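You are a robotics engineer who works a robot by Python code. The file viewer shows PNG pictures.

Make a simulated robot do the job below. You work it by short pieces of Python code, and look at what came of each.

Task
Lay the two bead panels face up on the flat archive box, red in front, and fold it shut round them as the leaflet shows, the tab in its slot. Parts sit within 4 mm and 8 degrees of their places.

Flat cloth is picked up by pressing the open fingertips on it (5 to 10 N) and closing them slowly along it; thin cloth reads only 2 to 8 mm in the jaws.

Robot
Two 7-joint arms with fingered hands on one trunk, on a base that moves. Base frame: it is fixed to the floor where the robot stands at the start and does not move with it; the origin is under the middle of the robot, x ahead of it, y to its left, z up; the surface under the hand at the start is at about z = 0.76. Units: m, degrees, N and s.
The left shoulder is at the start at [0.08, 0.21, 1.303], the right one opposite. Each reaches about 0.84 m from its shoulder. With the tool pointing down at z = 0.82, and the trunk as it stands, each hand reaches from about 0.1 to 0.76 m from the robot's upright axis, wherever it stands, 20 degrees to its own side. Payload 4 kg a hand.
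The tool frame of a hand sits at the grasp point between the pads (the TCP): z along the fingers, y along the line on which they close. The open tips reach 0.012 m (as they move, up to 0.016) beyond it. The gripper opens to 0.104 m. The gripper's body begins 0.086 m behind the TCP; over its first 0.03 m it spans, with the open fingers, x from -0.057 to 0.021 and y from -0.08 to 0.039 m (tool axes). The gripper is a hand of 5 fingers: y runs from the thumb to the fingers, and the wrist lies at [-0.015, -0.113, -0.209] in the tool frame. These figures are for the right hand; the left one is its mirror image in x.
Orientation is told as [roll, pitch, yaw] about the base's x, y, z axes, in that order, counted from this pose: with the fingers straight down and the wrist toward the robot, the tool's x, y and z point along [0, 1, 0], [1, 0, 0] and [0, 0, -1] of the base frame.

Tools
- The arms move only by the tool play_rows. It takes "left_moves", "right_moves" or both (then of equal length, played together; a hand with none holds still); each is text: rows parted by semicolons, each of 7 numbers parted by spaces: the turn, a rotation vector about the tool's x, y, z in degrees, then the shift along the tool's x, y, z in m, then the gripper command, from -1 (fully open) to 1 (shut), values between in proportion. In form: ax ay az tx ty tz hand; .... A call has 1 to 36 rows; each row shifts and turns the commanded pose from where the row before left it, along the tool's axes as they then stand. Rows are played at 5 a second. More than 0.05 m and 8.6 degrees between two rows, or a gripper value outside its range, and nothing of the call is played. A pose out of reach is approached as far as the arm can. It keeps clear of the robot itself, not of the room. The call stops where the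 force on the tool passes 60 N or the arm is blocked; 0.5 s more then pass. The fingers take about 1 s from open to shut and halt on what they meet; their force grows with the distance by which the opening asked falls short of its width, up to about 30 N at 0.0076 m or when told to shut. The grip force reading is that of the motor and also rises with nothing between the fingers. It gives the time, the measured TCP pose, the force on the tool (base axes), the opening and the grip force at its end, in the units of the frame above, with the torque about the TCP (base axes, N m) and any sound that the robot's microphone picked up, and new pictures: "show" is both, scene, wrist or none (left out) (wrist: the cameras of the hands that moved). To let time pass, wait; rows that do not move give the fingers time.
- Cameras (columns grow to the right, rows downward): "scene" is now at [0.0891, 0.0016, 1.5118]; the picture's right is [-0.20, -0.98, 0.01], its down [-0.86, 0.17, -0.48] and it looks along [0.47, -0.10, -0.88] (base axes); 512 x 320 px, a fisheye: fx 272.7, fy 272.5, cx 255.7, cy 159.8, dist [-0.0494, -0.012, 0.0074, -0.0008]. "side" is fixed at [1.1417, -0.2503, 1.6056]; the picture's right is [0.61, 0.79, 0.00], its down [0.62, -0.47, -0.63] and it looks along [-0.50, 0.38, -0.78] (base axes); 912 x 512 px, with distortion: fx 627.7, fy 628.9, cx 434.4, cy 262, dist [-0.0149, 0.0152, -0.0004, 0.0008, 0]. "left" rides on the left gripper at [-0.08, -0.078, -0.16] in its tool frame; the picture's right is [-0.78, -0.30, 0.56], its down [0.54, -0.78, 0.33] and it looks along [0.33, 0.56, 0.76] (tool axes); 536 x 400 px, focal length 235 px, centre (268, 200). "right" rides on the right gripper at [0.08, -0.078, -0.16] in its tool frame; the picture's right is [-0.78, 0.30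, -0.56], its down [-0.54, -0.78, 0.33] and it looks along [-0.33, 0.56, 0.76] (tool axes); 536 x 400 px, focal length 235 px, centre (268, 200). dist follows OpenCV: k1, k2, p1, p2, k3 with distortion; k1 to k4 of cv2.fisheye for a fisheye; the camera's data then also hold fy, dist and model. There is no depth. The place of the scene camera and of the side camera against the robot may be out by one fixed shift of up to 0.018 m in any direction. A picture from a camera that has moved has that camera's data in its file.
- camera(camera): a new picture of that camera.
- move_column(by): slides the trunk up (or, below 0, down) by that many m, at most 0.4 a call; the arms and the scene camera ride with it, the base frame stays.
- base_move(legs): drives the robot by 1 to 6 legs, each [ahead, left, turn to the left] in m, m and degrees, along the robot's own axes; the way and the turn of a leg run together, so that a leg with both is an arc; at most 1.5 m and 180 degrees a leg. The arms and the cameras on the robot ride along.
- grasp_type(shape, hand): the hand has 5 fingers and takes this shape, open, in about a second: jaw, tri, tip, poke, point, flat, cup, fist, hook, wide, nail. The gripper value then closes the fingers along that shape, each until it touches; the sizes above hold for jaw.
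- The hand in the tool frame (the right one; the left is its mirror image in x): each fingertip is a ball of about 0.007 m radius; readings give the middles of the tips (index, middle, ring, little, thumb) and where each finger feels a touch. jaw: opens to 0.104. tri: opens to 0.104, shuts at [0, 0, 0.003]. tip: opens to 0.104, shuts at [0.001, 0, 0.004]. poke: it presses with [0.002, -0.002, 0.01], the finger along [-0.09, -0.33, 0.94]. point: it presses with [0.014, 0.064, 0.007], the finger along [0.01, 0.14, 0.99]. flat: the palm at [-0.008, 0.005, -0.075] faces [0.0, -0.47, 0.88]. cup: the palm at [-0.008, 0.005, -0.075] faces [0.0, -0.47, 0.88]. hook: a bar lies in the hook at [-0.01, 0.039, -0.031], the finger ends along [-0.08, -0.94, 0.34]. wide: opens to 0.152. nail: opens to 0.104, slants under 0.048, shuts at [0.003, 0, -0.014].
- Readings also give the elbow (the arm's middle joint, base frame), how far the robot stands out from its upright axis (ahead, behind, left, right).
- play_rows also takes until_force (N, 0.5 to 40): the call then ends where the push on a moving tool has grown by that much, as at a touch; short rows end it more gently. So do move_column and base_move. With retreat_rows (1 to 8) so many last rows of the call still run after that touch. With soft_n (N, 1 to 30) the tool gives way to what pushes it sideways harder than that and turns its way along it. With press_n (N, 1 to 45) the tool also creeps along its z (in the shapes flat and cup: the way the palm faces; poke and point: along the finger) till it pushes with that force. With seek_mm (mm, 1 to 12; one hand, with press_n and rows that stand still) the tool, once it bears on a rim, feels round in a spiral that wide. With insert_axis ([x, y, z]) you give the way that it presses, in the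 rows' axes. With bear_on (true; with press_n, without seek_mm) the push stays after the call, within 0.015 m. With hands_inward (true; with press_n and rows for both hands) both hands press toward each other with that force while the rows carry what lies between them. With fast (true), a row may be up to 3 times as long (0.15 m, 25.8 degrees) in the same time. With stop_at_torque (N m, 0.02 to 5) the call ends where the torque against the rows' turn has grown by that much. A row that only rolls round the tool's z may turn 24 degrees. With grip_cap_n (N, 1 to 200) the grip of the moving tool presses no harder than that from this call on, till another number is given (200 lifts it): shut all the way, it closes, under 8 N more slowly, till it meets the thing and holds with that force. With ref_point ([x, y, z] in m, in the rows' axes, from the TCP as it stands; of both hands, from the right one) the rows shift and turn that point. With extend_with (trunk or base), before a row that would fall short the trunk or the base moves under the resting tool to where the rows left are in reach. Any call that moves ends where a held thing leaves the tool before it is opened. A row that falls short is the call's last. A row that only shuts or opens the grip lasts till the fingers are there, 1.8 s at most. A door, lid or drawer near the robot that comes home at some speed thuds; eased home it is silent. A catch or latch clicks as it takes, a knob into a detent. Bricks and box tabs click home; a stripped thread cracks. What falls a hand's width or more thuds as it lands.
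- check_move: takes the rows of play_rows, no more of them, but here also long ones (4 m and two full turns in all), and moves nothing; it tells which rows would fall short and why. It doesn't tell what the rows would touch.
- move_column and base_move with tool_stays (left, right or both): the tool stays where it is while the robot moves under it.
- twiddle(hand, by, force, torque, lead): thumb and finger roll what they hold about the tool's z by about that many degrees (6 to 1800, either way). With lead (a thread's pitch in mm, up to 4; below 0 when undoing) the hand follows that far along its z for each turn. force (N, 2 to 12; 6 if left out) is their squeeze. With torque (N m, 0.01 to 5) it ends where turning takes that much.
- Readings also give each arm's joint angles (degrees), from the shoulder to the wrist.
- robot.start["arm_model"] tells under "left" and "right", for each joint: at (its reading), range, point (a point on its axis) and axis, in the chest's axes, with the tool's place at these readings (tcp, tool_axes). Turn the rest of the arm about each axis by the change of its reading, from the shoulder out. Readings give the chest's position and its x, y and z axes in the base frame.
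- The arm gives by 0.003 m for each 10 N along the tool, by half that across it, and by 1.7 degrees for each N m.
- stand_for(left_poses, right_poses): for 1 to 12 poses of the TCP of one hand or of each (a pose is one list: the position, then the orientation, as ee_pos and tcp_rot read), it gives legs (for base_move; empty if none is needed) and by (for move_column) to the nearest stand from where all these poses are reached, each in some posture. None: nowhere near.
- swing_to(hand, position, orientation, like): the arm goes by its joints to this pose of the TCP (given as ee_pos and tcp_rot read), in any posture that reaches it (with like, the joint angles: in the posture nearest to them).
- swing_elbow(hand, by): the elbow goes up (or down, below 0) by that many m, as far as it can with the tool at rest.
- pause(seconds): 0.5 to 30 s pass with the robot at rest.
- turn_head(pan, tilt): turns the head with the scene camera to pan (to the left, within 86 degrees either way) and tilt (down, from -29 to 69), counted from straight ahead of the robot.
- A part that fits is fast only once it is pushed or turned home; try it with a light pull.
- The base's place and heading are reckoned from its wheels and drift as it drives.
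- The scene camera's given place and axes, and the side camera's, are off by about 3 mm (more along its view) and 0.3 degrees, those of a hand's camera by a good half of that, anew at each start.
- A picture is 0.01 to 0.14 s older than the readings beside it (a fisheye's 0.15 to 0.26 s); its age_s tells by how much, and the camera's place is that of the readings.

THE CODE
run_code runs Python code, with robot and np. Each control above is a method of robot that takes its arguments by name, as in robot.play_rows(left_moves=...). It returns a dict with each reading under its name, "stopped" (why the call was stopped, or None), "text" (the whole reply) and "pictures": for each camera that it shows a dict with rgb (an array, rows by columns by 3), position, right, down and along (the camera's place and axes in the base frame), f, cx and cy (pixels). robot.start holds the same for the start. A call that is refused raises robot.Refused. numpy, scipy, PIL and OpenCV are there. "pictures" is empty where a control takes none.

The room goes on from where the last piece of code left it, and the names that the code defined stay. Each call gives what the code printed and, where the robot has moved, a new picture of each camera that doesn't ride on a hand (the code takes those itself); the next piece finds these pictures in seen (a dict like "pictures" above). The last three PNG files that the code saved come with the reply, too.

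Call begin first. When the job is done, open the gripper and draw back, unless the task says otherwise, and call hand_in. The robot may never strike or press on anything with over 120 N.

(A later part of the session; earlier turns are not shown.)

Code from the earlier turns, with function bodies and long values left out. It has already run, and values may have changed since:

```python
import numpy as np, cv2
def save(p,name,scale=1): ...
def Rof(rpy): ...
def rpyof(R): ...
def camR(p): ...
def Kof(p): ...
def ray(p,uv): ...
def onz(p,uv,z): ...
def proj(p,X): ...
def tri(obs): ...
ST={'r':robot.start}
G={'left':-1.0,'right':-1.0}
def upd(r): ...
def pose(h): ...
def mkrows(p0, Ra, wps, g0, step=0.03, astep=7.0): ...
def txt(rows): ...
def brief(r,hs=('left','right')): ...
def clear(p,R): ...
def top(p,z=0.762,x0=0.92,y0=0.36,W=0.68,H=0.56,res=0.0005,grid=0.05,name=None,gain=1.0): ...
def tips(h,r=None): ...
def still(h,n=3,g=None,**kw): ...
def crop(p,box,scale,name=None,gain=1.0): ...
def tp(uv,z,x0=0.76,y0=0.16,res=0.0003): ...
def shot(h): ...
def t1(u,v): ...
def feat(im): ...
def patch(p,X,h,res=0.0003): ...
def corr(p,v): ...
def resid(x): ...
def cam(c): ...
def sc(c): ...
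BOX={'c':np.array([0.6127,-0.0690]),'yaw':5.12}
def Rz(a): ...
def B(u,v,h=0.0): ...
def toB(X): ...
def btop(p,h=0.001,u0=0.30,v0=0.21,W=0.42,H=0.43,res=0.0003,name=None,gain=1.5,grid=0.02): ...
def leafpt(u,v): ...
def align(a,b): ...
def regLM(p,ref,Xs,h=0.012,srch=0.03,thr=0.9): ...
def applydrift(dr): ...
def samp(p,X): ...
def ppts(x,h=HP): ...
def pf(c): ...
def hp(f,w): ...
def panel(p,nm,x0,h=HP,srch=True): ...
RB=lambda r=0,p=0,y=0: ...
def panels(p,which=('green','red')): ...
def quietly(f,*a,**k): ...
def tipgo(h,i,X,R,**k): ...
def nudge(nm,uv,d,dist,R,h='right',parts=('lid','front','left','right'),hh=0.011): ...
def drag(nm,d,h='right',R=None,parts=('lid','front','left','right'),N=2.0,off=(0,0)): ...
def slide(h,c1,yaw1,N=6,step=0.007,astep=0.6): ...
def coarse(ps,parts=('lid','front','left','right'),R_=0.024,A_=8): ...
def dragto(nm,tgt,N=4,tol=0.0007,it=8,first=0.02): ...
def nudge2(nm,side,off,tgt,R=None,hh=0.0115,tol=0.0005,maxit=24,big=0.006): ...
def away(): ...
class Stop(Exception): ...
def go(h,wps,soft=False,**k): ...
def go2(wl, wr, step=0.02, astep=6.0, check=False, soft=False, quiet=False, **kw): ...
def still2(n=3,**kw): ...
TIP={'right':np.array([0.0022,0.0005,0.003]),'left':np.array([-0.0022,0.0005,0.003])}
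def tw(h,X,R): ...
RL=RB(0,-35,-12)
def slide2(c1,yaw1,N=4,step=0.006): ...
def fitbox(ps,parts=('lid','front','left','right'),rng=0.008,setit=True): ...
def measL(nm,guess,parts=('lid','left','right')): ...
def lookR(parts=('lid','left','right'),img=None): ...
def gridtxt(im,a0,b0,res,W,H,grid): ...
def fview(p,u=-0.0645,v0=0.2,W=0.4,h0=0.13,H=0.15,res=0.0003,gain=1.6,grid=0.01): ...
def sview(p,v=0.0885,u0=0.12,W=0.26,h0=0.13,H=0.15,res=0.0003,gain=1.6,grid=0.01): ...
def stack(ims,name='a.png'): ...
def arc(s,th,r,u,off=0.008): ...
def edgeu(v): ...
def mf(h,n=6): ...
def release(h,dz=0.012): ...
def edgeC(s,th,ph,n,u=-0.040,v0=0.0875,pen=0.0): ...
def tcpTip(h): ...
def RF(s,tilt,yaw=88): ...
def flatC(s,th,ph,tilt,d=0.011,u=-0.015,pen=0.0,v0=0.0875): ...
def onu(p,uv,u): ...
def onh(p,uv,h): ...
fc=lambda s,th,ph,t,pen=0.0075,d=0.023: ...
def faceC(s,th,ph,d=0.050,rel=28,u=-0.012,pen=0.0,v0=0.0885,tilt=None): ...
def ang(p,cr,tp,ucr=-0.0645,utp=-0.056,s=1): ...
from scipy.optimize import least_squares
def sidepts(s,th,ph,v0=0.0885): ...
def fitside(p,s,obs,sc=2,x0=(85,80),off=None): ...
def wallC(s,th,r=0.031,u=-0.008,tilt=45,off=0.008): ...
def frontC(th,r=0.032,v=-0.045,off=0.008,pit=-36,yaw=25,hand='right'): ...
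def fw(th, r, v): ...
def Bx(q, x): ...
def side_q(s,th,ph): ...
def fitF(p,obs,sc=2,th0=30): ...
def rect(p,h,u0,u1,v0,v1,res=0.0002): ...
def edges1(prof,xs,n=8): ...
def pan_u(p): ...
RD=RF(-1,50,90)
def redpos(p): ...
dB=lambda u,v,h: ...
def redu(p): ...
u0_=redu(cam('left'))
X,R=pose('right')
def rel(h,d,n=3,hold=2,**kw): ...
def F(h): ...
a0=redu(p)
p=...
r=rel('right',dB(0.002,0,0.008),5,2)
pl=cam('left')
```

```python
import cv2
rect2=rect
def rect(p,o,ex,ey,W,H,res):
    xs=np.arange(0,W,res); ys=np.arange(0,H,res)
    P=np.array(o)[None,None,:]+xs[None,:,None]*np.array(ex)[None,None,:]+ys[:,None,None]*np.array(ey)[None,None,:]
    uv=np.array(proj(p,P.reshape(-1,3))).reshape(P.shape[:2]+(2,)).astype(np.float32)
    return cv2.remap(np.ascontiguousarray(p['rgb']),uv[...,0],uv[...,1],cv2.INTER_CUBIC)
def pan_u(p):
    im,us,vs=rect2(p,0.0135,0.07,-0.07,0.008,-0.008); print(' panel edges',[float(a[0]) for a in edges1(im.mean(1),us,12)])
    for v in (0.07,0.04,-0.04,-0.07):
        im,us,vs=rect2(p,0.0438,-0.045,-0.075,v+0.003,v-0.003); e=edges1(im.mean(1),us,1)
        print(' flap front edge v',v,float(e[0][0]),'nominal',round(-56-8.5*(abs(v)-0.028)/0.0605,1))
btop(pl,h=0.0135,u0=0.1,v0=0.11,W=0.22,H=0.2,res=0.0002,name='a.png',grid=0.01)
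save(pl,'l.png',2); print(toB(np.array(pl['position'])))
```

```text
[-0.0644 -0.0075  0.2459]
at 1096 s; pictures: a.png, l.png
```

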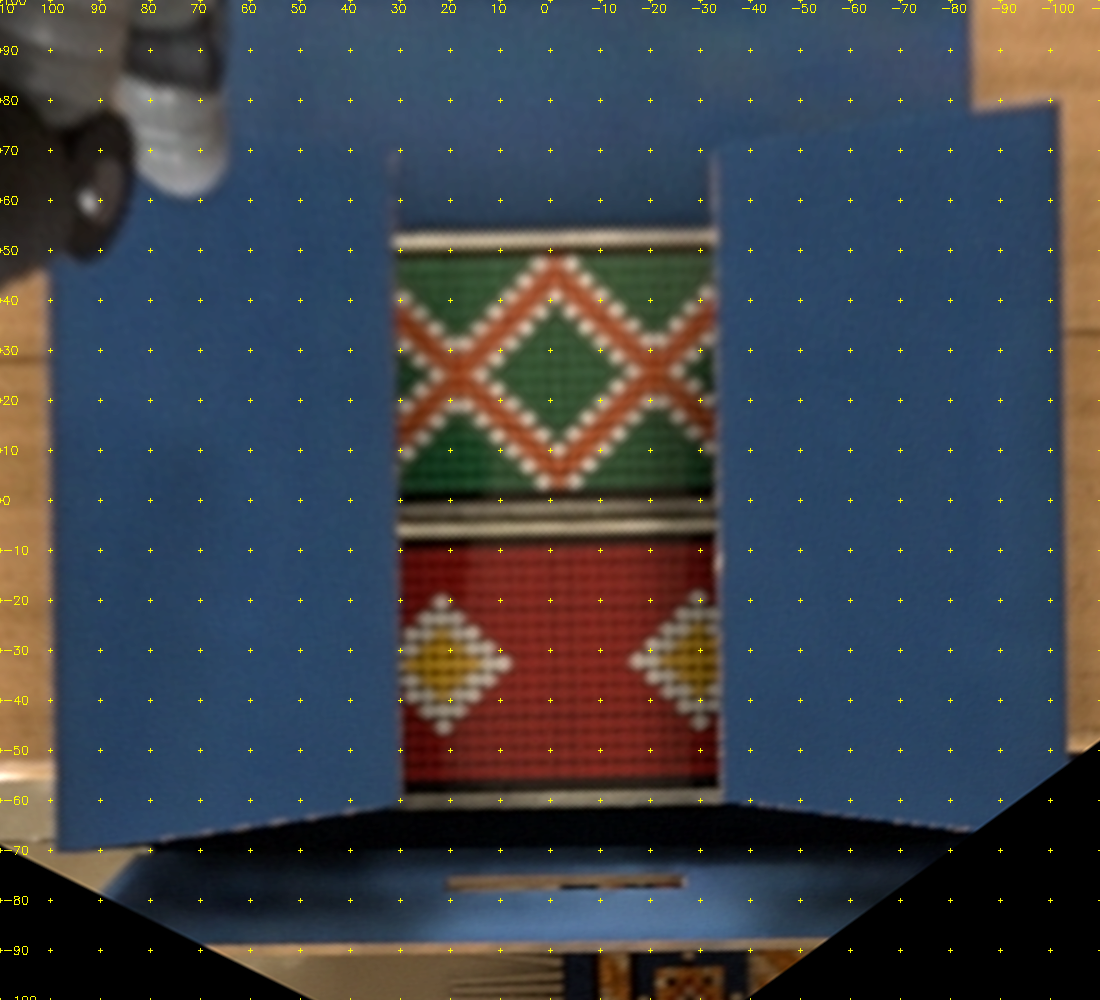

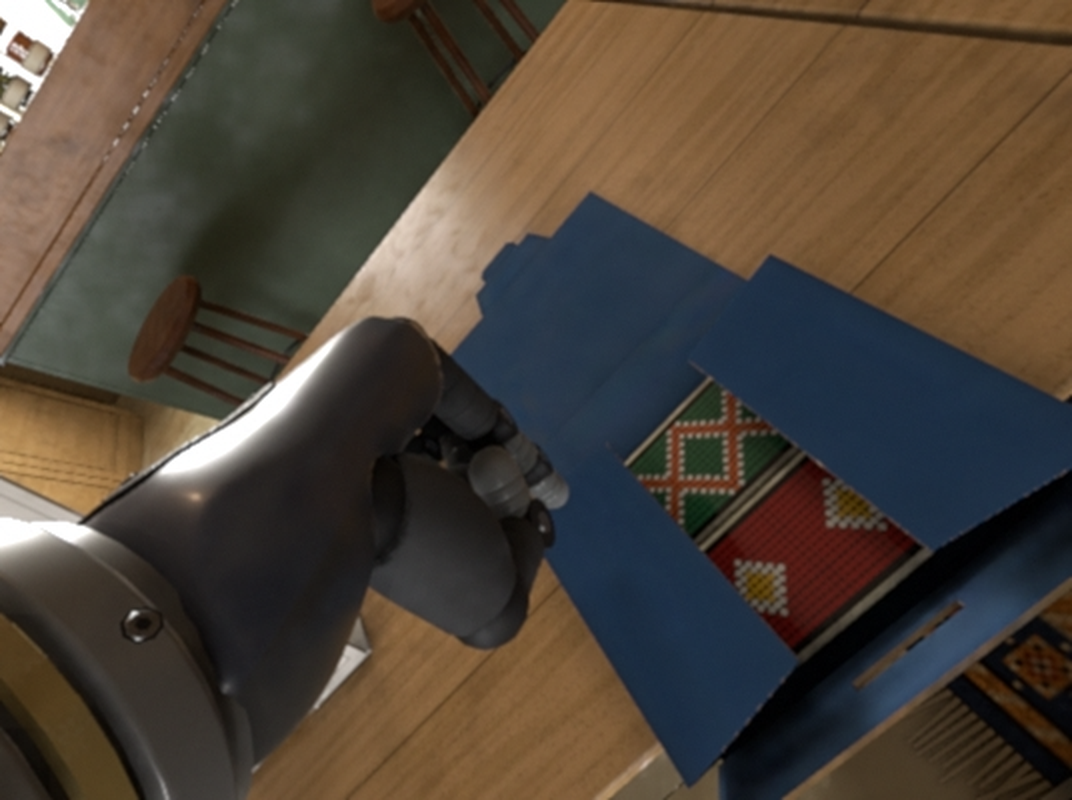

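```python
from scipy.ndimage import map_coordinates
def edgefit(p,segs_fn,x0,scale,rng=3.0,iters=3,prior=None,draw=None,n=14,thr=6):
    img=p['rgb'].astype(float); x=np.array(x0,float); ts=np.linspace(0.1,0.9,n)
    def pts(x):
        S=segs_fn(x); A=np.array([s[0] for s in S]); Bq=np.array([s[1] for s in S])
        P=A[:,None,:]+(Bq-A)[:,None,:]*ts[None,:,None]
        return np.array(proj(p,P.reshape(-1,3))).reshape(len(S),n,2)
    for it in range(iters):
        U=pts(x); T=U[:,-1]-U[:,0]; T/=np.linalg.norm(T,axis=1)[:,None]; N=np.stack([-T[:,1],T[:,0]],1)
        ds=np.arange(-rng,rng+.01,0.1); Q=U[:,:,None,:]+N[:,None,None,:]*ds[None,None,:,None]
        vals=np.stack([map_coordinates(img[...,c],[Q[...,1],Q[...,0]],order=3,mode='nearest') for c in range(3)],-1)
        g=np.abs(np.gradient(vals,0.1,axis=2)).sum(-1); k=g.argmax(2); w=g.max(2)
        ins=(U[...,0]>3)&(U[...,0]<img.shape[1]-4)&(U[...,1]>3)&(U[...,1]<img.shape[0]-4)
        ok=(w>thr)&(k>0)&(k<len(ds)-1)&ins
        E=U+N[:,None,:]*ds[k][...,None]
        def res(x):
            r=((pts(x)-E)*N[:,None,:]).sum(-1)[ok]
            return r if prior is None else np.concatenate([r,prior(x)])
        q=least_squares(res,x,x_scale=scale,loss='soft_l1',f_scale=0.4); x=q.x; rng=max(1.5,rng*0.6)
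    r=((pts(x)-E)*N[:,None,:]).sum(-1)
    if draw:
        from PIL import Image,ImageDraw
        im=Image.fromarray(p['rgb']).resize((img.shape[1]*2,img.shape[0]*2),Image.BICUBIC); d=ImageDraw.Draw(im)
        for a in pts(x).reshape(-1,2): d.ellipse([2*a[0],2*a[1],2*a[0]+1.5,2*a[1]+1.5],fill=(255,255,0))
        im.save(draw)
    return x,[round(float(np.median(r[i][ok[i]])),2) if ok[i].any() else None for i in range(len(r))]
def segsA(x):
    L=[((0.247,-0.0878,0.001),(0.13,-0.0878,0.001)),((0.247,-0.0878,0.001),(0.247,-0.043,0.001)),((0.247,0.075,0.001),(0.247,0.043,0.001)),((0.288,0.015,0.001),(0.288,-0.015,0.001)),
       ((-0.05,-0.0892,0.0438),(0.0645,-0.0892,0.0438)),((-0.0645,0.0892,0.0438),(0.0,0.0892,0.0438)),
       ((-0.0645,0.0885,0.0435),(-0.056,0.028,0.0435)),((-0.0645,-0.0885,0.0435),(-0.056,-0.028,0.0435)),((0.0645,-0.0885,0.0438),(0.063,-0.076,0.0438))]
    return [(Bx(np.array(a),x),Bx(np.array(b),x)) for a,b in L]
x,rs=edgefit(pl,segsA,[-0.005,-0.0015,0.7,0],[.001,.001,1,.001],prior=lambda x:[x[3]*500],draw='a.png'); print(np.round(x*[1000,1000,1,1000],2),rs)
xb=x.copy()
def segsP(u0):
    def f(y):
        L=[((u0[1]+y[0],0.022,0.0135),(u0[1]+y[0],-0.022,0.0135)),((u0[0]+y[1],0.022,0.0135),(u0[0]+y[1],-0.022,0.0135))]
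        return [(Bx(np.array(a),xb),Bx(np.array(b),xb)) for a,b in L]
    return f
y,rs=edgefit(pl,segsP((-0.0565,0.0592)),[0,0],[.001,.001],rng=1.5); print('green rear, red front',59.2+y[0]*1000,-56.5+y[1]*1000)
```

```text
[-5.07 -1.55  0.78  0.19] [0.34, -0.06, 0.23, -0.15, 0.59, -1.99, -0.16, 0.12, -0.28]
green rear, red front 58.6486811794828 -56.35827821919435
at 1096 s; pictures: a.png
```

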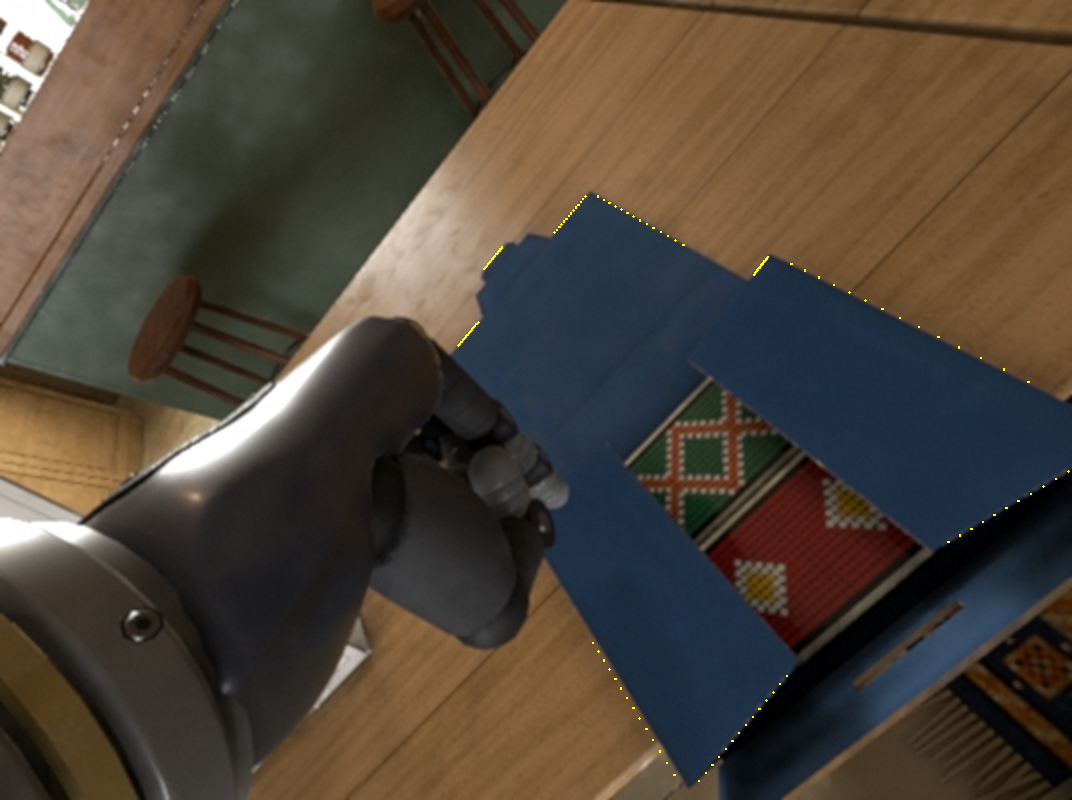

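```python
def setbox(x):
    BOX['c']=B(x[0],x[1],0)[:2]; BOX['yaw']=BOX['yaw']+x[2]; print(BOX)
setbox(xb)
upd(robot.grasp_type(shape='poke',hand='right')); TIP['right']=np.array([0.0018,0.0,0.003])
RHo=RB(0,0,80)
wr=[(B(0.02,-0.15,0.12),RB(0,0,70)),tw('right',B(0.15,-0.07,0.08),RHo),tw('right',B(0.15,-0.065,0.02),RHo)]
go('right',wr,check=True)
go('right',wr,quiet=True)
r=go('right',[tw('right',B(0.15,-0.065,0.003),RHo)],step=0.003,until_force=3,quiet=True); print(r['stopped'],toB(tips('right')[0]))
r=still('right',10,press_n=10,bear_on=True); print(F('right'))
RL=RB(0,0,-10)
go('left',[tw('left',B(0.074,0.008,0.07),RL)],quiet=True,step=0.01)
r=go('left',[tw('left',B(0.074,0.006,0.0125),RL)],quiet=True,step=0.005,until_force=2); print(r['stopped'],toB(tips('left')[0]))
pl=cam('left'); save(pl,'l.png',2)
```

```text
{'c': array([ 0.3681, -0.114 ]), 'yaw': np.float64(9.034769871275142)}
right hand would fall short: row 12, 13, 14, 15 (row 12: joint 4 at its end (1 is at the shoulder); short by 0.028 m and 2.0 degrees; no clear posture reaches the last pose from here; it does with the base 0.1 m ahead and 0.0 to the left; it does with the tool turned by [0.0, -30.0, 0.0] degrees about the base axes; with extend_with the robot looks for a place from which the rows are in reach)
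right fingertips at the last pose, as now bent (base frame): [[0.528, -0.151, 0.778], [0.537, -0.16, 0.829], [0.553, -0.164, 0.833], [0.567, -0.165, 0.84], [0.517, -0.155, 0.821]]
!! ['right hand out of reach, approached as far as the arm can: row 12 (row 12: joint 4 at its end (1 is at the shoulder); short by 0.028 m and 2.0 degrees)']
Traceback (most recent call last):
  File "code135", line 8, in <module>
    go('right',wr,quiet=True)
    ~~^^^^^^^^^^^^^^^^^^^^^^^
  File "code53", line 13, in go
    if not soft: raise Stop('reach')
                 ^^^^^^^^^^^^^^^^^^^
Stop: reach
at 1100 s; pictures: scene, side
```

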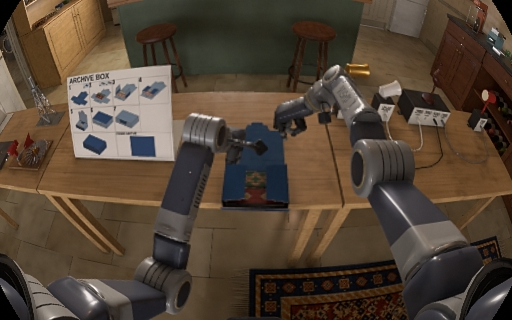

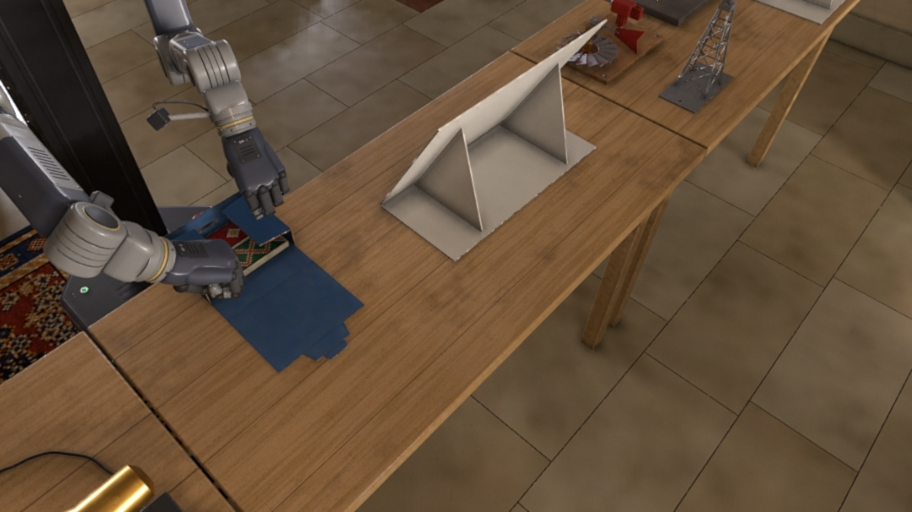

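```python
print(toB(pose('right')[0]),ST['r']['right_joint angles'])
go('right',[(B(0.05,-0.16,0.12),RB(0,0,60))],quiet=True)
P6=lambda X,R:[float(a) for a in list(X)+list(rpyof(R))]
print(robot.stand_for(left_poses=[P6(*tw('left',B(-0.02,0.01,0.02),RB(0,0,-15))),P6(*tw('left',B(0.07,0.006,0.012),RB(0,0,-10)))],
  right_poses=[P6(B(0.28,0,0.0),RB(0,0,90)),P6(B(0.27,0,0.08),RB(0,0,90)),P6(B(0.2,0,0.16),RB(0,0,90)),P6(B(0.1,0,0.21),RB(0,0,90))])['text'])
print(robot.stand_for(left_poses=[P6(*tw('left',B(-0.02,0.01,0.02),RB(0,0,-15)))],
  right_poses=[P6(B(0.28,0,0.0),RB(0,0,90))])['text'])
```

```text
[ 0.1302 -0.0855  0.0888] [0.8, 75.3, -0.4, 3.2, 39.5, -73.4, -87.6]
legs: [[0.3, 0.075, 0.0]]
by: -0.1
legs: [[0.3, 0.075, 0.0]]
by: -0.1
at 1101 s; pictures: scene, side
```

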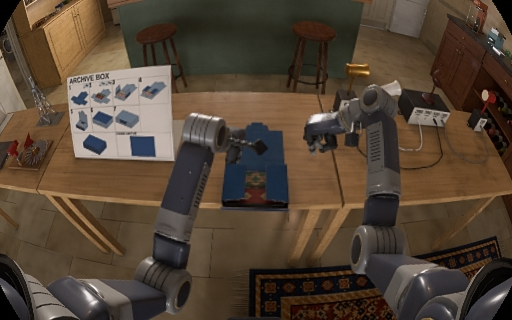

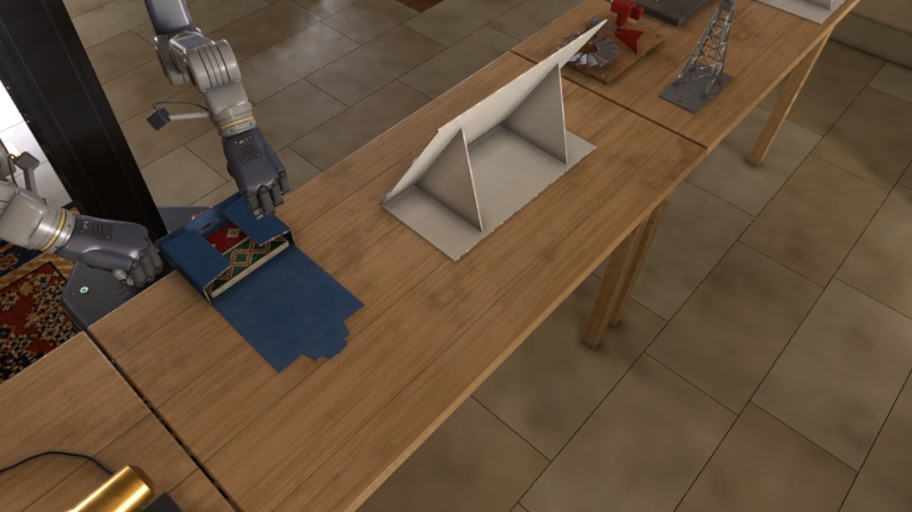

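```python
r=upd(robot.base_move(legs=[[0.18,0,25]],tool_stays='both'))
print(r['stopped'],r['robot x, y, heading'],r['left_joint angles'],r['right_joint angles'],r['left_elbow'],r['right_elbow'])
print(toB(pose('left')[0]),toB(pose('right')[0]))
pl=cam('left'); 
x,rs=edgefit(pl,segsA,[0,0,0,0],[.001,.001,1,.001],rng=6,iters=4,prior=lambda x:[x[3]*500],draw='a.png'); print(np.round(x*[1000,1000,1,1000],2),rs)
go('right',[(B(0.28,0,0.08),RB(0,0,90)),(B(0.28,0,0.0),RB(0,0,90))],check=True)
```

```text
None [-0.0051, -0.1454, 35.7] [-43.9, 26.2, -12.1, 89.3, -3.7, -79.5, 13.6] [93.9, 13.2, -36.6, 114.3, 52.1, -115.2, -64.2] [0.0515, 0.0555, 0.909] [0.1978, -0.322, 0.8929]
[0.0373 0.0554 0.0881] [ 0.0483 -0.1557  0.1198]
[2.86 1.68 0.16 0.83] [0.2, -0.22, 0.37, -0.03, 0.94, -0.97, -0.1, 0.49, -0.62]
every row is in reach
right fingertips at the last pose, as now bent (base frame): [[0.643, -0.069, 0.759], [0.654, -0.072, 0.809], [0.671, -0.074, 0.817], [0.683, -0.072, 0.824], [0.64, -0.074, 0.803]]
at 1107 s; pictures: scene, side, a.png
```

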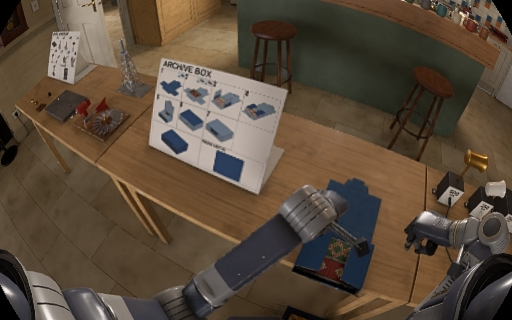

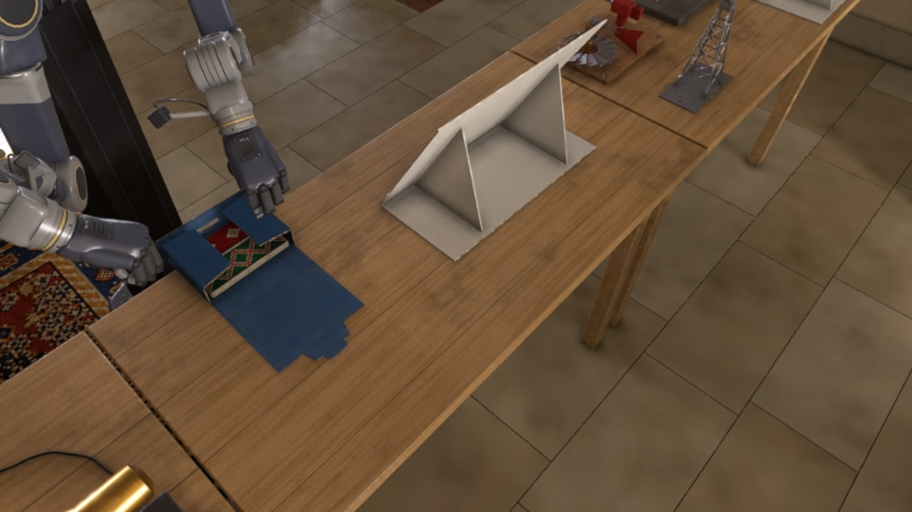

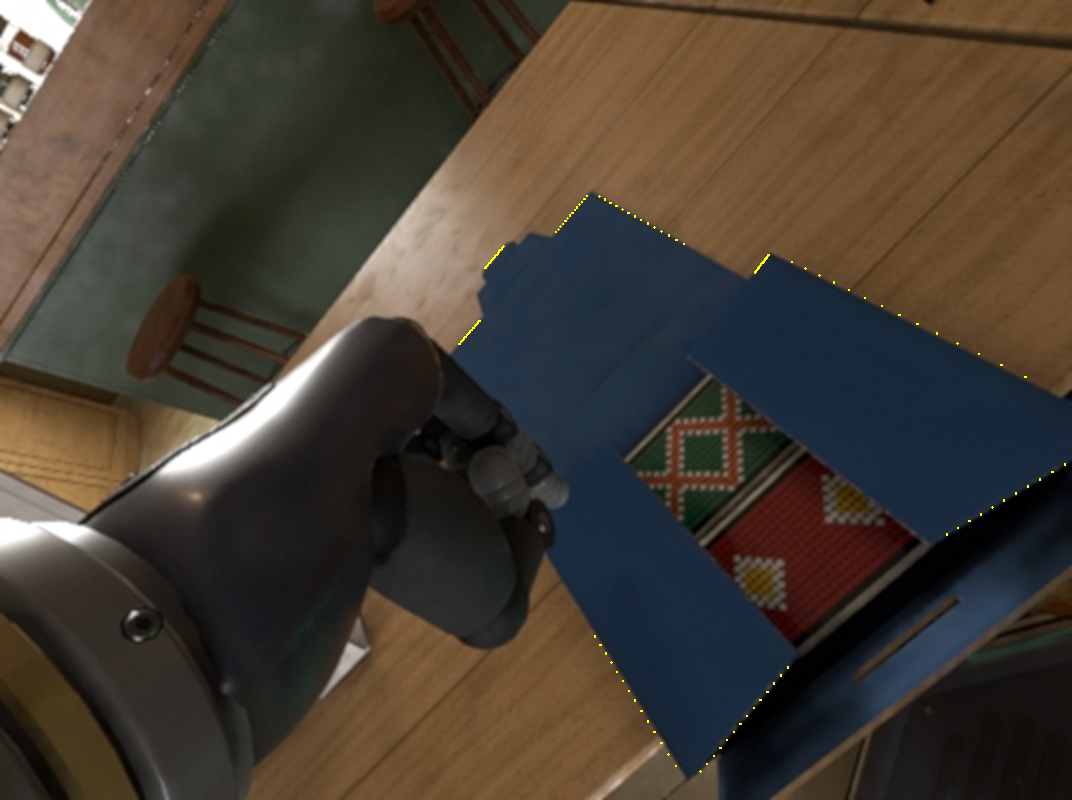

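```python
setbox(x)
wr=[tw('right',B(0.15,-0.07,0.08),RHo),tw('right',B(0.15,-0.065,0.02),RHo)]
go('right',wr,quiet=True)
r=go('right',[tw('right',B(0.15,-0.065,0.002),RHo)],step=0.003,until_force=3,quiet=True); print(r['stopped'],toB(tips('right')[0]))
r=still('right',10,press_n=10,bear_on=True); print(F('right'),r['right_joint angles'])
RL=RB(0,0,-10)
go('left',[tw('left',B(0.074,0.008,0.07),RL)],quiet=True,step=0.01)
r=go('left',[tw('left',B(0.074,0.006,0.0135),RL)],quiet=True,step=0.005,until_force=2); print(r['stopped'],toB(tips('left')[0]))
pl=cam('left'); save(pl,'l.png',2)
```

```text
{'c': array([ 0.3707, -0.1119]), 'yaw': np.float64(9.195452103816187)}
stopped in row 6 (right hand): the force on the tool changed by as much as was asked; the commanded pose now lies on the row's line, as far along as the tool got [ 0.151  -0.0655  0.0093]
[-0.68  2.56  8.42] [69.8, 24.9, -45.6, 80.0, 55.2, -89.2, -75.5]
None [0.075  0.0053 0.0135]
at 1119 s; pictures: scene, side, l.png
```

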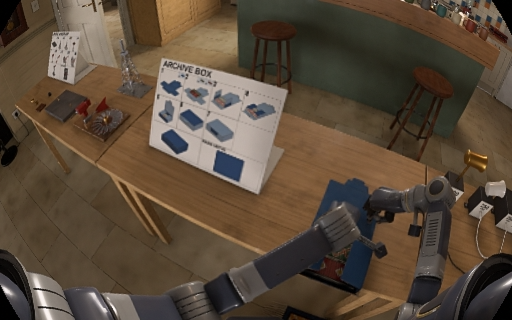

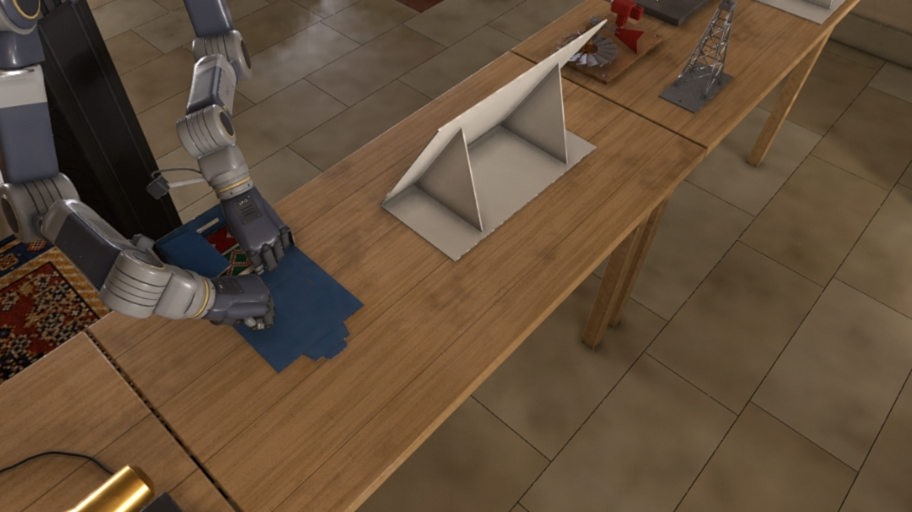

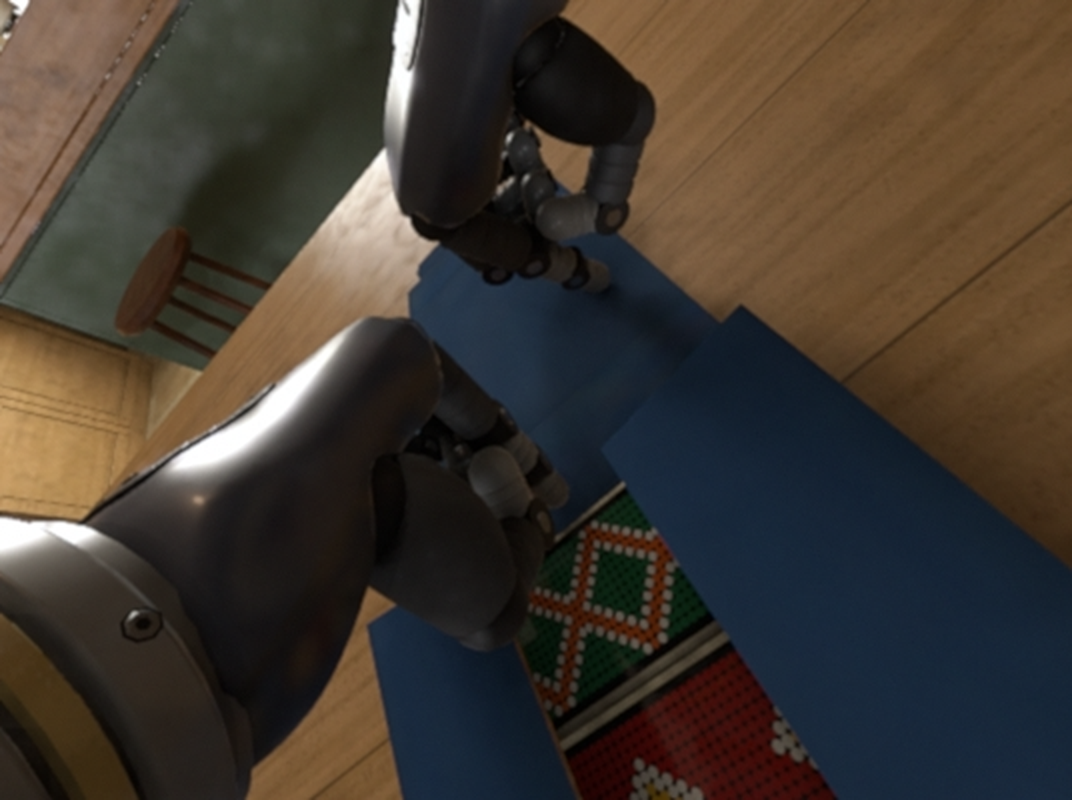

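```python
def segsB(x):
    L=[((-0.0,-0.0892,0.0438),(0.0645,-0.0892,0.0438)),((0.0645,-0.0885,0.0438),(0.063,-0.076,0.0438)),((0.0645,0.0885,0.0438),(0.0625,0.074,0.0438)),((0.0645,0.0875,0.0438),(0.03,0.0875,0.0438))]
    return [(Bx(np.array(a),x),Bx(np.array(b),x)) for a,b in L]
def pm(p):
    # rear edge of right flap (outer part) and bright rims of the panels
    im,us,vs=rect2(p,0.0438,0.072,0.056,-0.078,-0.086); g=np.abs(np.gradient(im.mean(1),axis=0)).sum(1); w=np.clip(g-0.5*g.max(),0,None); fl=(w*us).sum()/w.sum()
    im,us,vs=rect2(p,0.0135,0.004,-0.004,0.012,-0.012); q=im.mean(1).sum(1); w=np.clip(q-(0.5*q.max()+0.5*q.min()),0,None); mid=(w*us).sum()/w.sum()
    im,us,vs=rect2(p,0.0135,0.04,0.02,-0.017,-0.022); q=im.mean(1); q=np.clip(q[:,0]-q[:,1],0,None); w=np.clip(q-0.4*q.max(),0,None); gr=(w*us).sum()/w.sum()
    return np.round(np.array([fl,mid,gr,mid-fl,gr-fl])*1000,2)
m0=pm(pl); print(m0); print(pm(cam('left')))
pr=cam('right'); save(pr,'r.png',2)
r=rel('left',dB(-0.005,-0.002,-0.0015),8,3); print(toB(tips('left')[0]),F('left'),pm(cam('left')))
```

```text
[ 64.32   0.77  30.63 -63.54 -33.69]
[ 64.3    0.76  30.64 -63.53 -33.65]
[0.071  0.003  0.0144] [ 0.25 -0.23  0.29] [ 63.91   0.68  30.41 -63.23 -33.5 ]
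at 1121 s; pictures: scene, side, r.png
```

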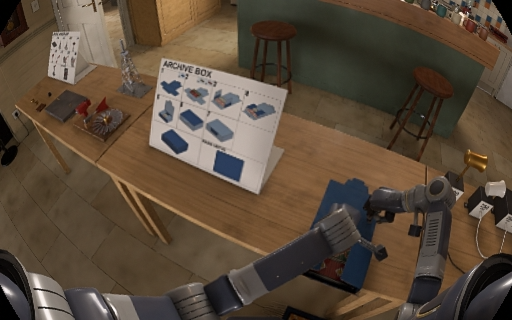

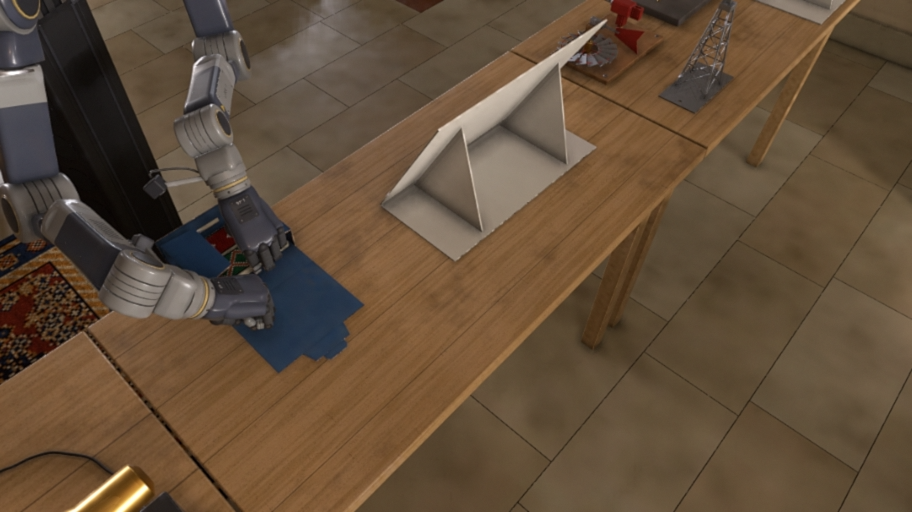

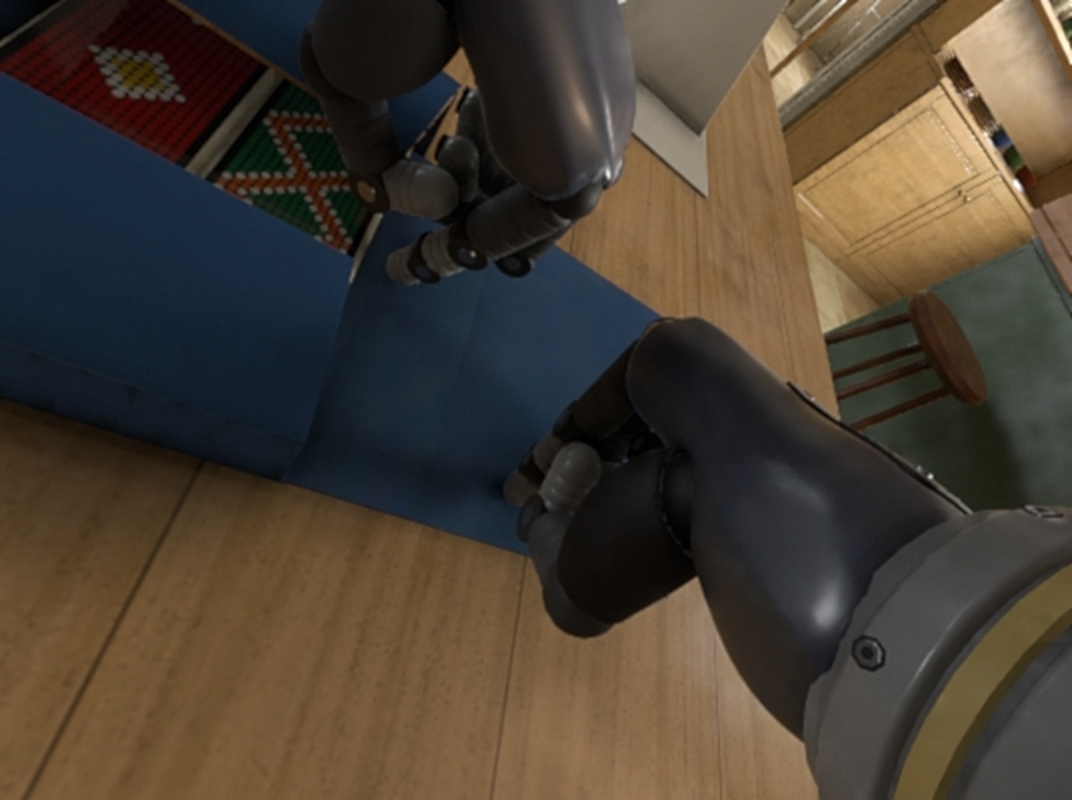

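```python
def pmR(p):
    im,us,vs=rect2(p,0.0135,-0.012,-0.044,0.038,0.008)
    w=np.clip(np.minimum(im[...,0],im[...,1]*1.35)-im[...,2]*1.6-15,0,None)
    cu=(w.sum(1)*us).sum()/w.sum(); cv=(w.sum(0)*vs).sum()/w.sum()
    im,us,vs=rect2(p,0.0135,0.04,0.02,0.0235,0.0165); q=im.mean(1); q=np.clip(q[:,0]-q[:,1],0,None); w=np.clip(q-0.4*q.max(),0,None); gr=(w*us).sum()/w.sum()
    im,us,vs=rect2(p,0.0438,0.064,0.05,-0.029,-0.031); g=np.abs(np.gradient(im.mean(1),axis=0)).sum(1); w=np.clip(g-0.5*g.max(),0,None); fl=(w*us).sum()/w.sum()
    return np.round(np.array([cu,cv,gr,fl])*1000,2)
r=rel('left',dB(-0.001,0,-0.003),5,3); print(toB(tips('left')[0]),F('left'))
q0=pmR(cam('right')); print(q0,pmR(cam('right')))
for k in range(16):
    r=rel('left',dB(-0.0005,0,0),2,2); q=pmR(cam('right'))
    print(k,np.round(toB(tips('left')[0]),4),F('left'),np.round(q-q0,2),r['left_touch'][0] if 'left_touch' in r else None)
    if (q-q0)[0]<-0.85 or (q-q0)[2]<-1.2: break
```

```text
[0.0711 0.0025 0.0108] [ 0.09 -0.22  0.22]
[-27.48  23.02  30.59  60.42] [-27.5   23.05  30.53  60.23]
0 [0.0704 0.0023 0.0097] [ 0.23 -0.14  0.53] [ 0.    0.03 -0.11 -1.03] [-0.0054, 0.0035, 0.0102]
1 [0.0671 0.0035 0.01  ] [ 0.02 -0.34  0.59] [ 0.    0.   -0.18 -0.7 ] [-0.0047, 0.003, 0.0104]
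2 [0.0669 0.0037 0.01  ] [0.12 0.   0.09] [ 0.01  0.   -0.22 -1.08] None
3 [0.068  0.0039 0.0092] [ 0.2   0.11 -0.31] [ 0.03 -0.07 -0.15 -1.09] None
4 [0.0668 0.0021 0.0088] [-0.14  0.26  0.48] [ 0.   -0.06 -0.34 -0.92] None
5 [0.0667 0.0023 0.0088] [-0.06 -0.04 -0.02] [ 0.02 -0.04 -0.22 -0.95] None
6 [0.0667 0.0023 0.0088] [ 0.01 -0.14  0.47] [ 0.   -0.05 -0.19 -0.86] None
7 [0.0667 0.0032 0.0098] [ 0.16 -0.01 -0.32] [-0.03 -0.08 -0.61 -1.23] [-0.004, -0.0014, 0.0067]
8 [0.0649 0.0048 0.0085] [0.61 0.16 0.15] [-0.08 -0.16 -1.52 -2.3 ] [-0.0025, -0.0058, 0.0028]
at 1131 s; pictures: scene, side
```

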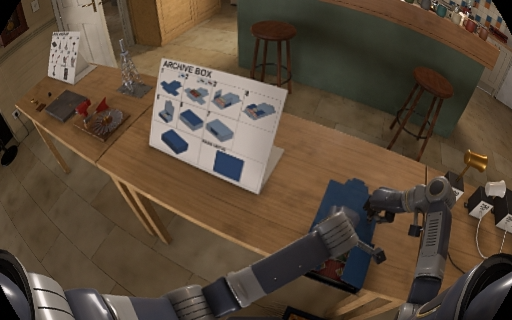

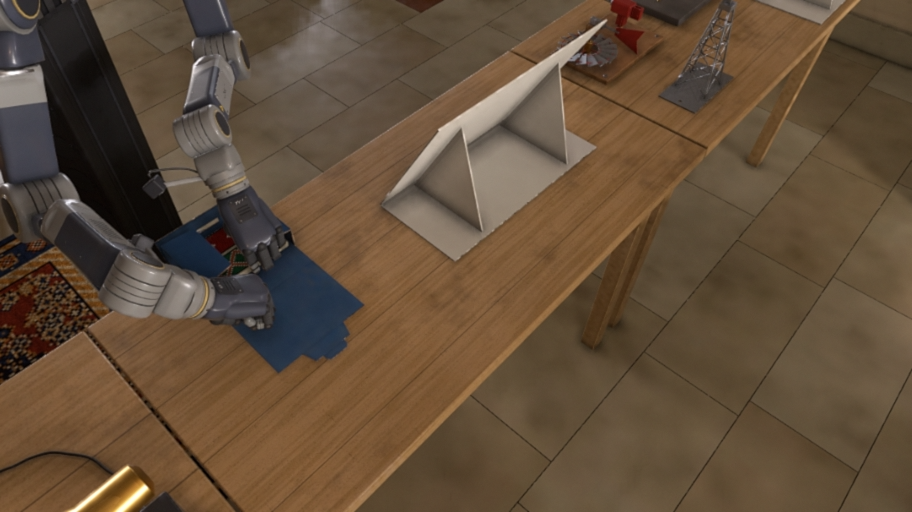

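```python
pl=cam('left'); print(m0,pm(pl)); pr=cam('right'); save(pr,'r.png',2)
btop(pl,h=0.0135,u0=0.075,v0=0.04,W=0.14,H=0.11,res=0.00013,name='a.png',grid=0.01)
```

```text
[ 64.32   0.77  30.63 -63.54 -33.69] [ 63.15  -0.51  28.67 -63.67 -34.48]
at 1131 s; pictures: r.png, a.png
```

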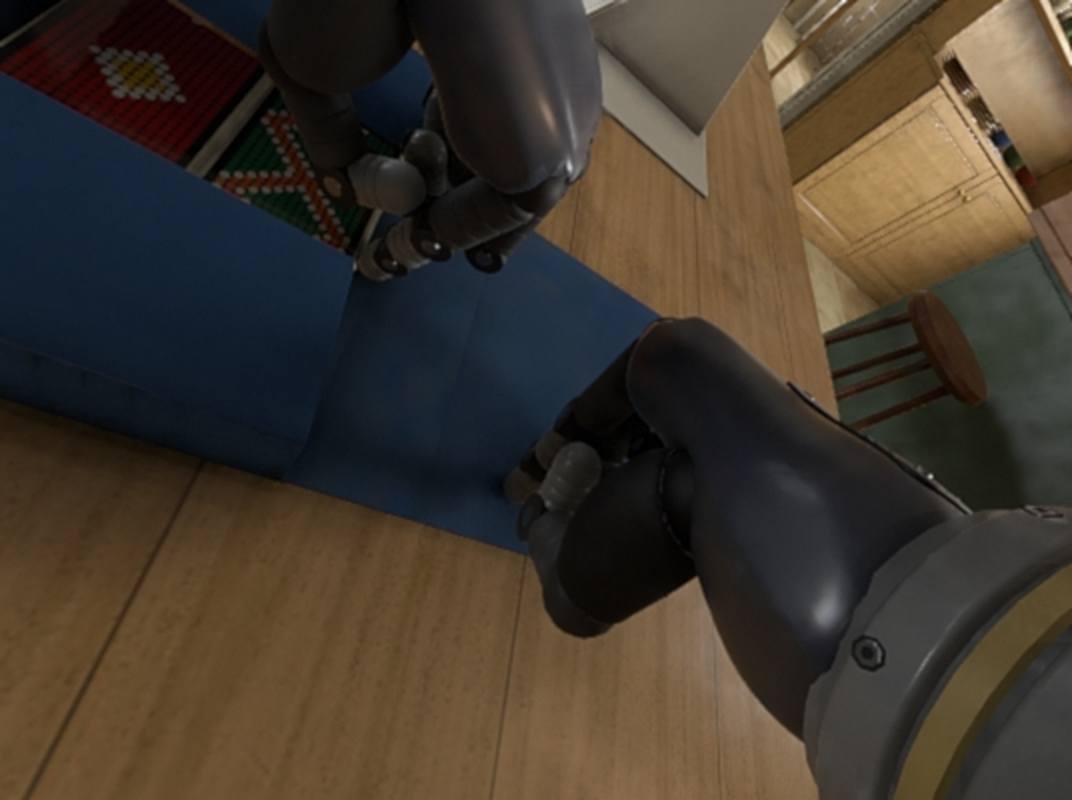

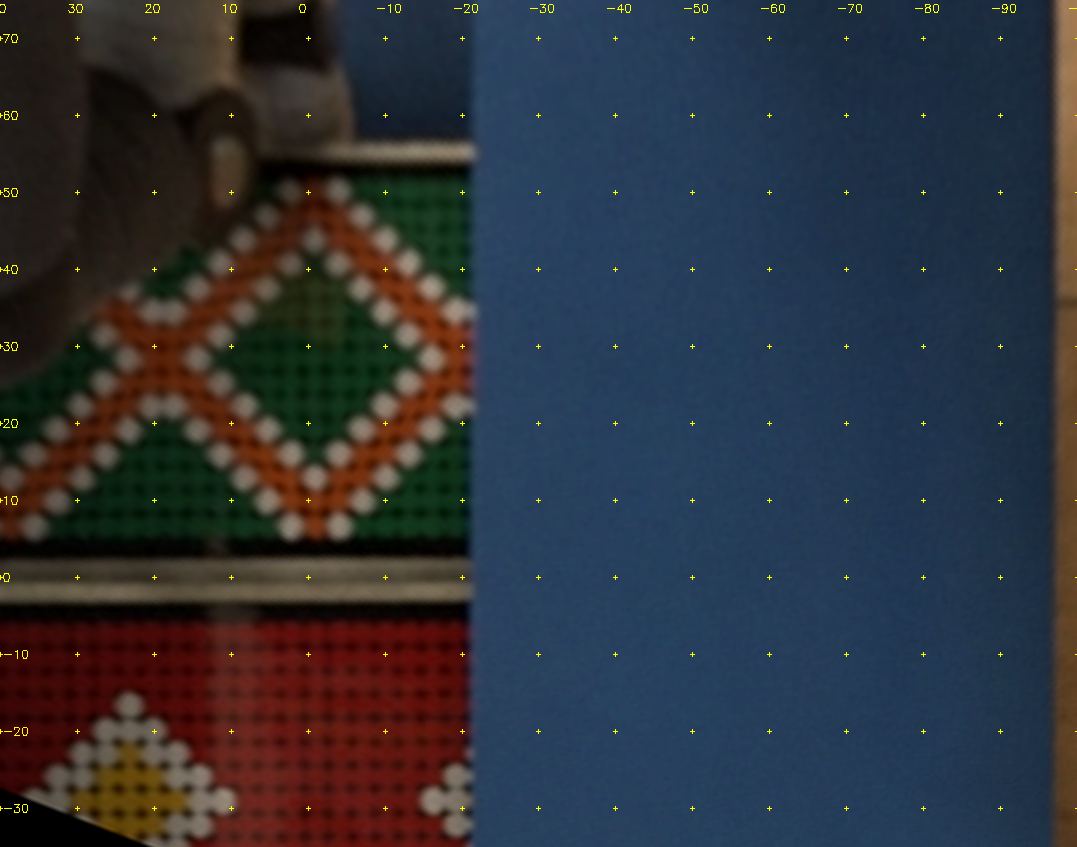

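```python
for k in range(10):
    r=rel('left',dB(-0.0004,0,0),2,2); q=pmR(cam('right'))
    print(k,np.round(toB(tips('left')[0]),4),F('left'),np.round(q-q0,2)[:2])
    if (q-q0)[0]<-0.8: break
r=rel('left',dB(0.008,0,0.003),4,2); print(np.round(pmR(cam('right'))-q0,2))
go('left',[tw('left',B(0.074,0.006,0.07),RL),tw('left',B(0.03,0.05,0.085),RB(0,0,-15))],quiet=True,step=0.008)
print(np.round(pmR(cam('right'))-q0,2))
pl=cam('left'); save(pl,'l.png',2)
```

```text
0 [0.0648 0.0052 0.0083] [0.35 0.23 0.09] [-0.84 -0.15]
[-0.86  1.37 -1.37 -1.55]
[-0.85  1.21 -1.3  -1.69]
at 1137 s; pictures: scene, side, l.png
```

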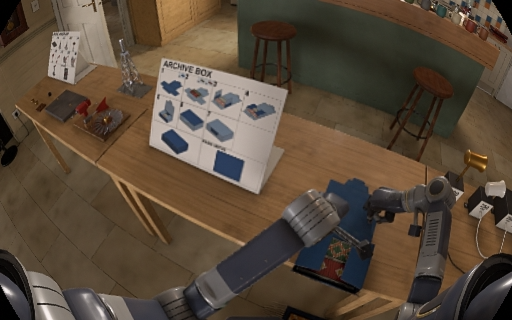

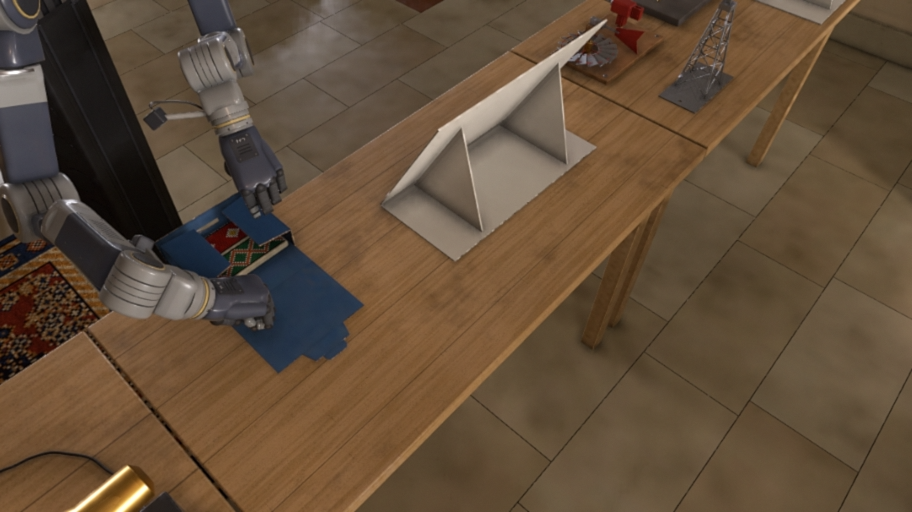

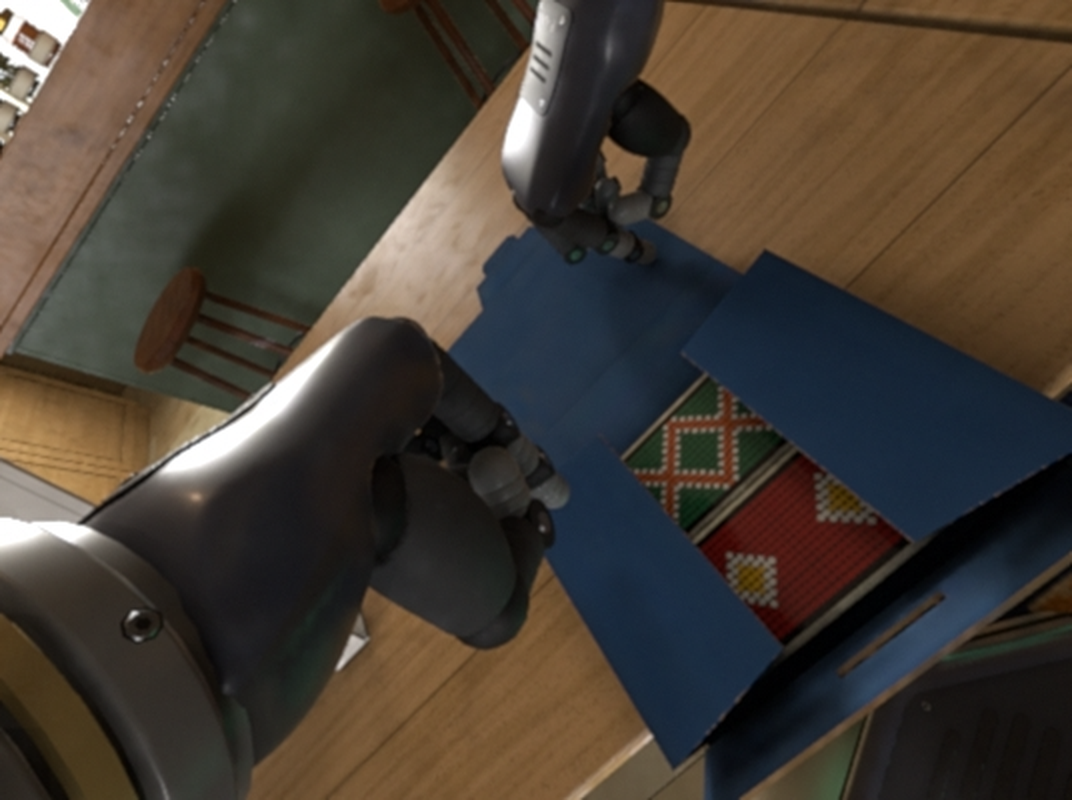

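```python
release('right')
go('right',[tw('right',B(0.17,-0.09,0.07),RHo),tw('right',B(0.25,-0.12,0.09),RB(0,0,90))],quiet=True)
pl=cam('left')
xb,rs=edgefit(pl,segsA,[0,0,0,0],[.001,.001,1,.001],rng=4,iters=4,prior=lambda x:[x[3]*500]); print(np.round(xb*[1000,1000,1,1000],2),rs)
y,rs=edgefit(pl,segsP((-0.0572,0.058)),[0,0],[.001,.001],rng=1.5); print('green rear, red front',58+y[0]*1000,-57.2+y[1]*1000)
setbox(xb)
btop(pl,h=0.0135,u0=0.1,v0=0.11,W=0.22,H=0.2,res=0.0002,name='a.png',grid=0.01)
upd(robot.grasp_type(shape='nail',hand='right'))
```

```text
[-0.01 -0.53 -0.08  0.08] [0.2, -0.25, 0.3, -0.1, 0.7, -0.8, -0.1, 0.4, -0.6]
green rear, red front 57.23684793554018 -57.609766720583195
{'c': array([ 0.3707, -0.1124]), 'yaw': np.float64(9.119150520418787)}
at 1142 s; pictures: scene, side, a.png
```

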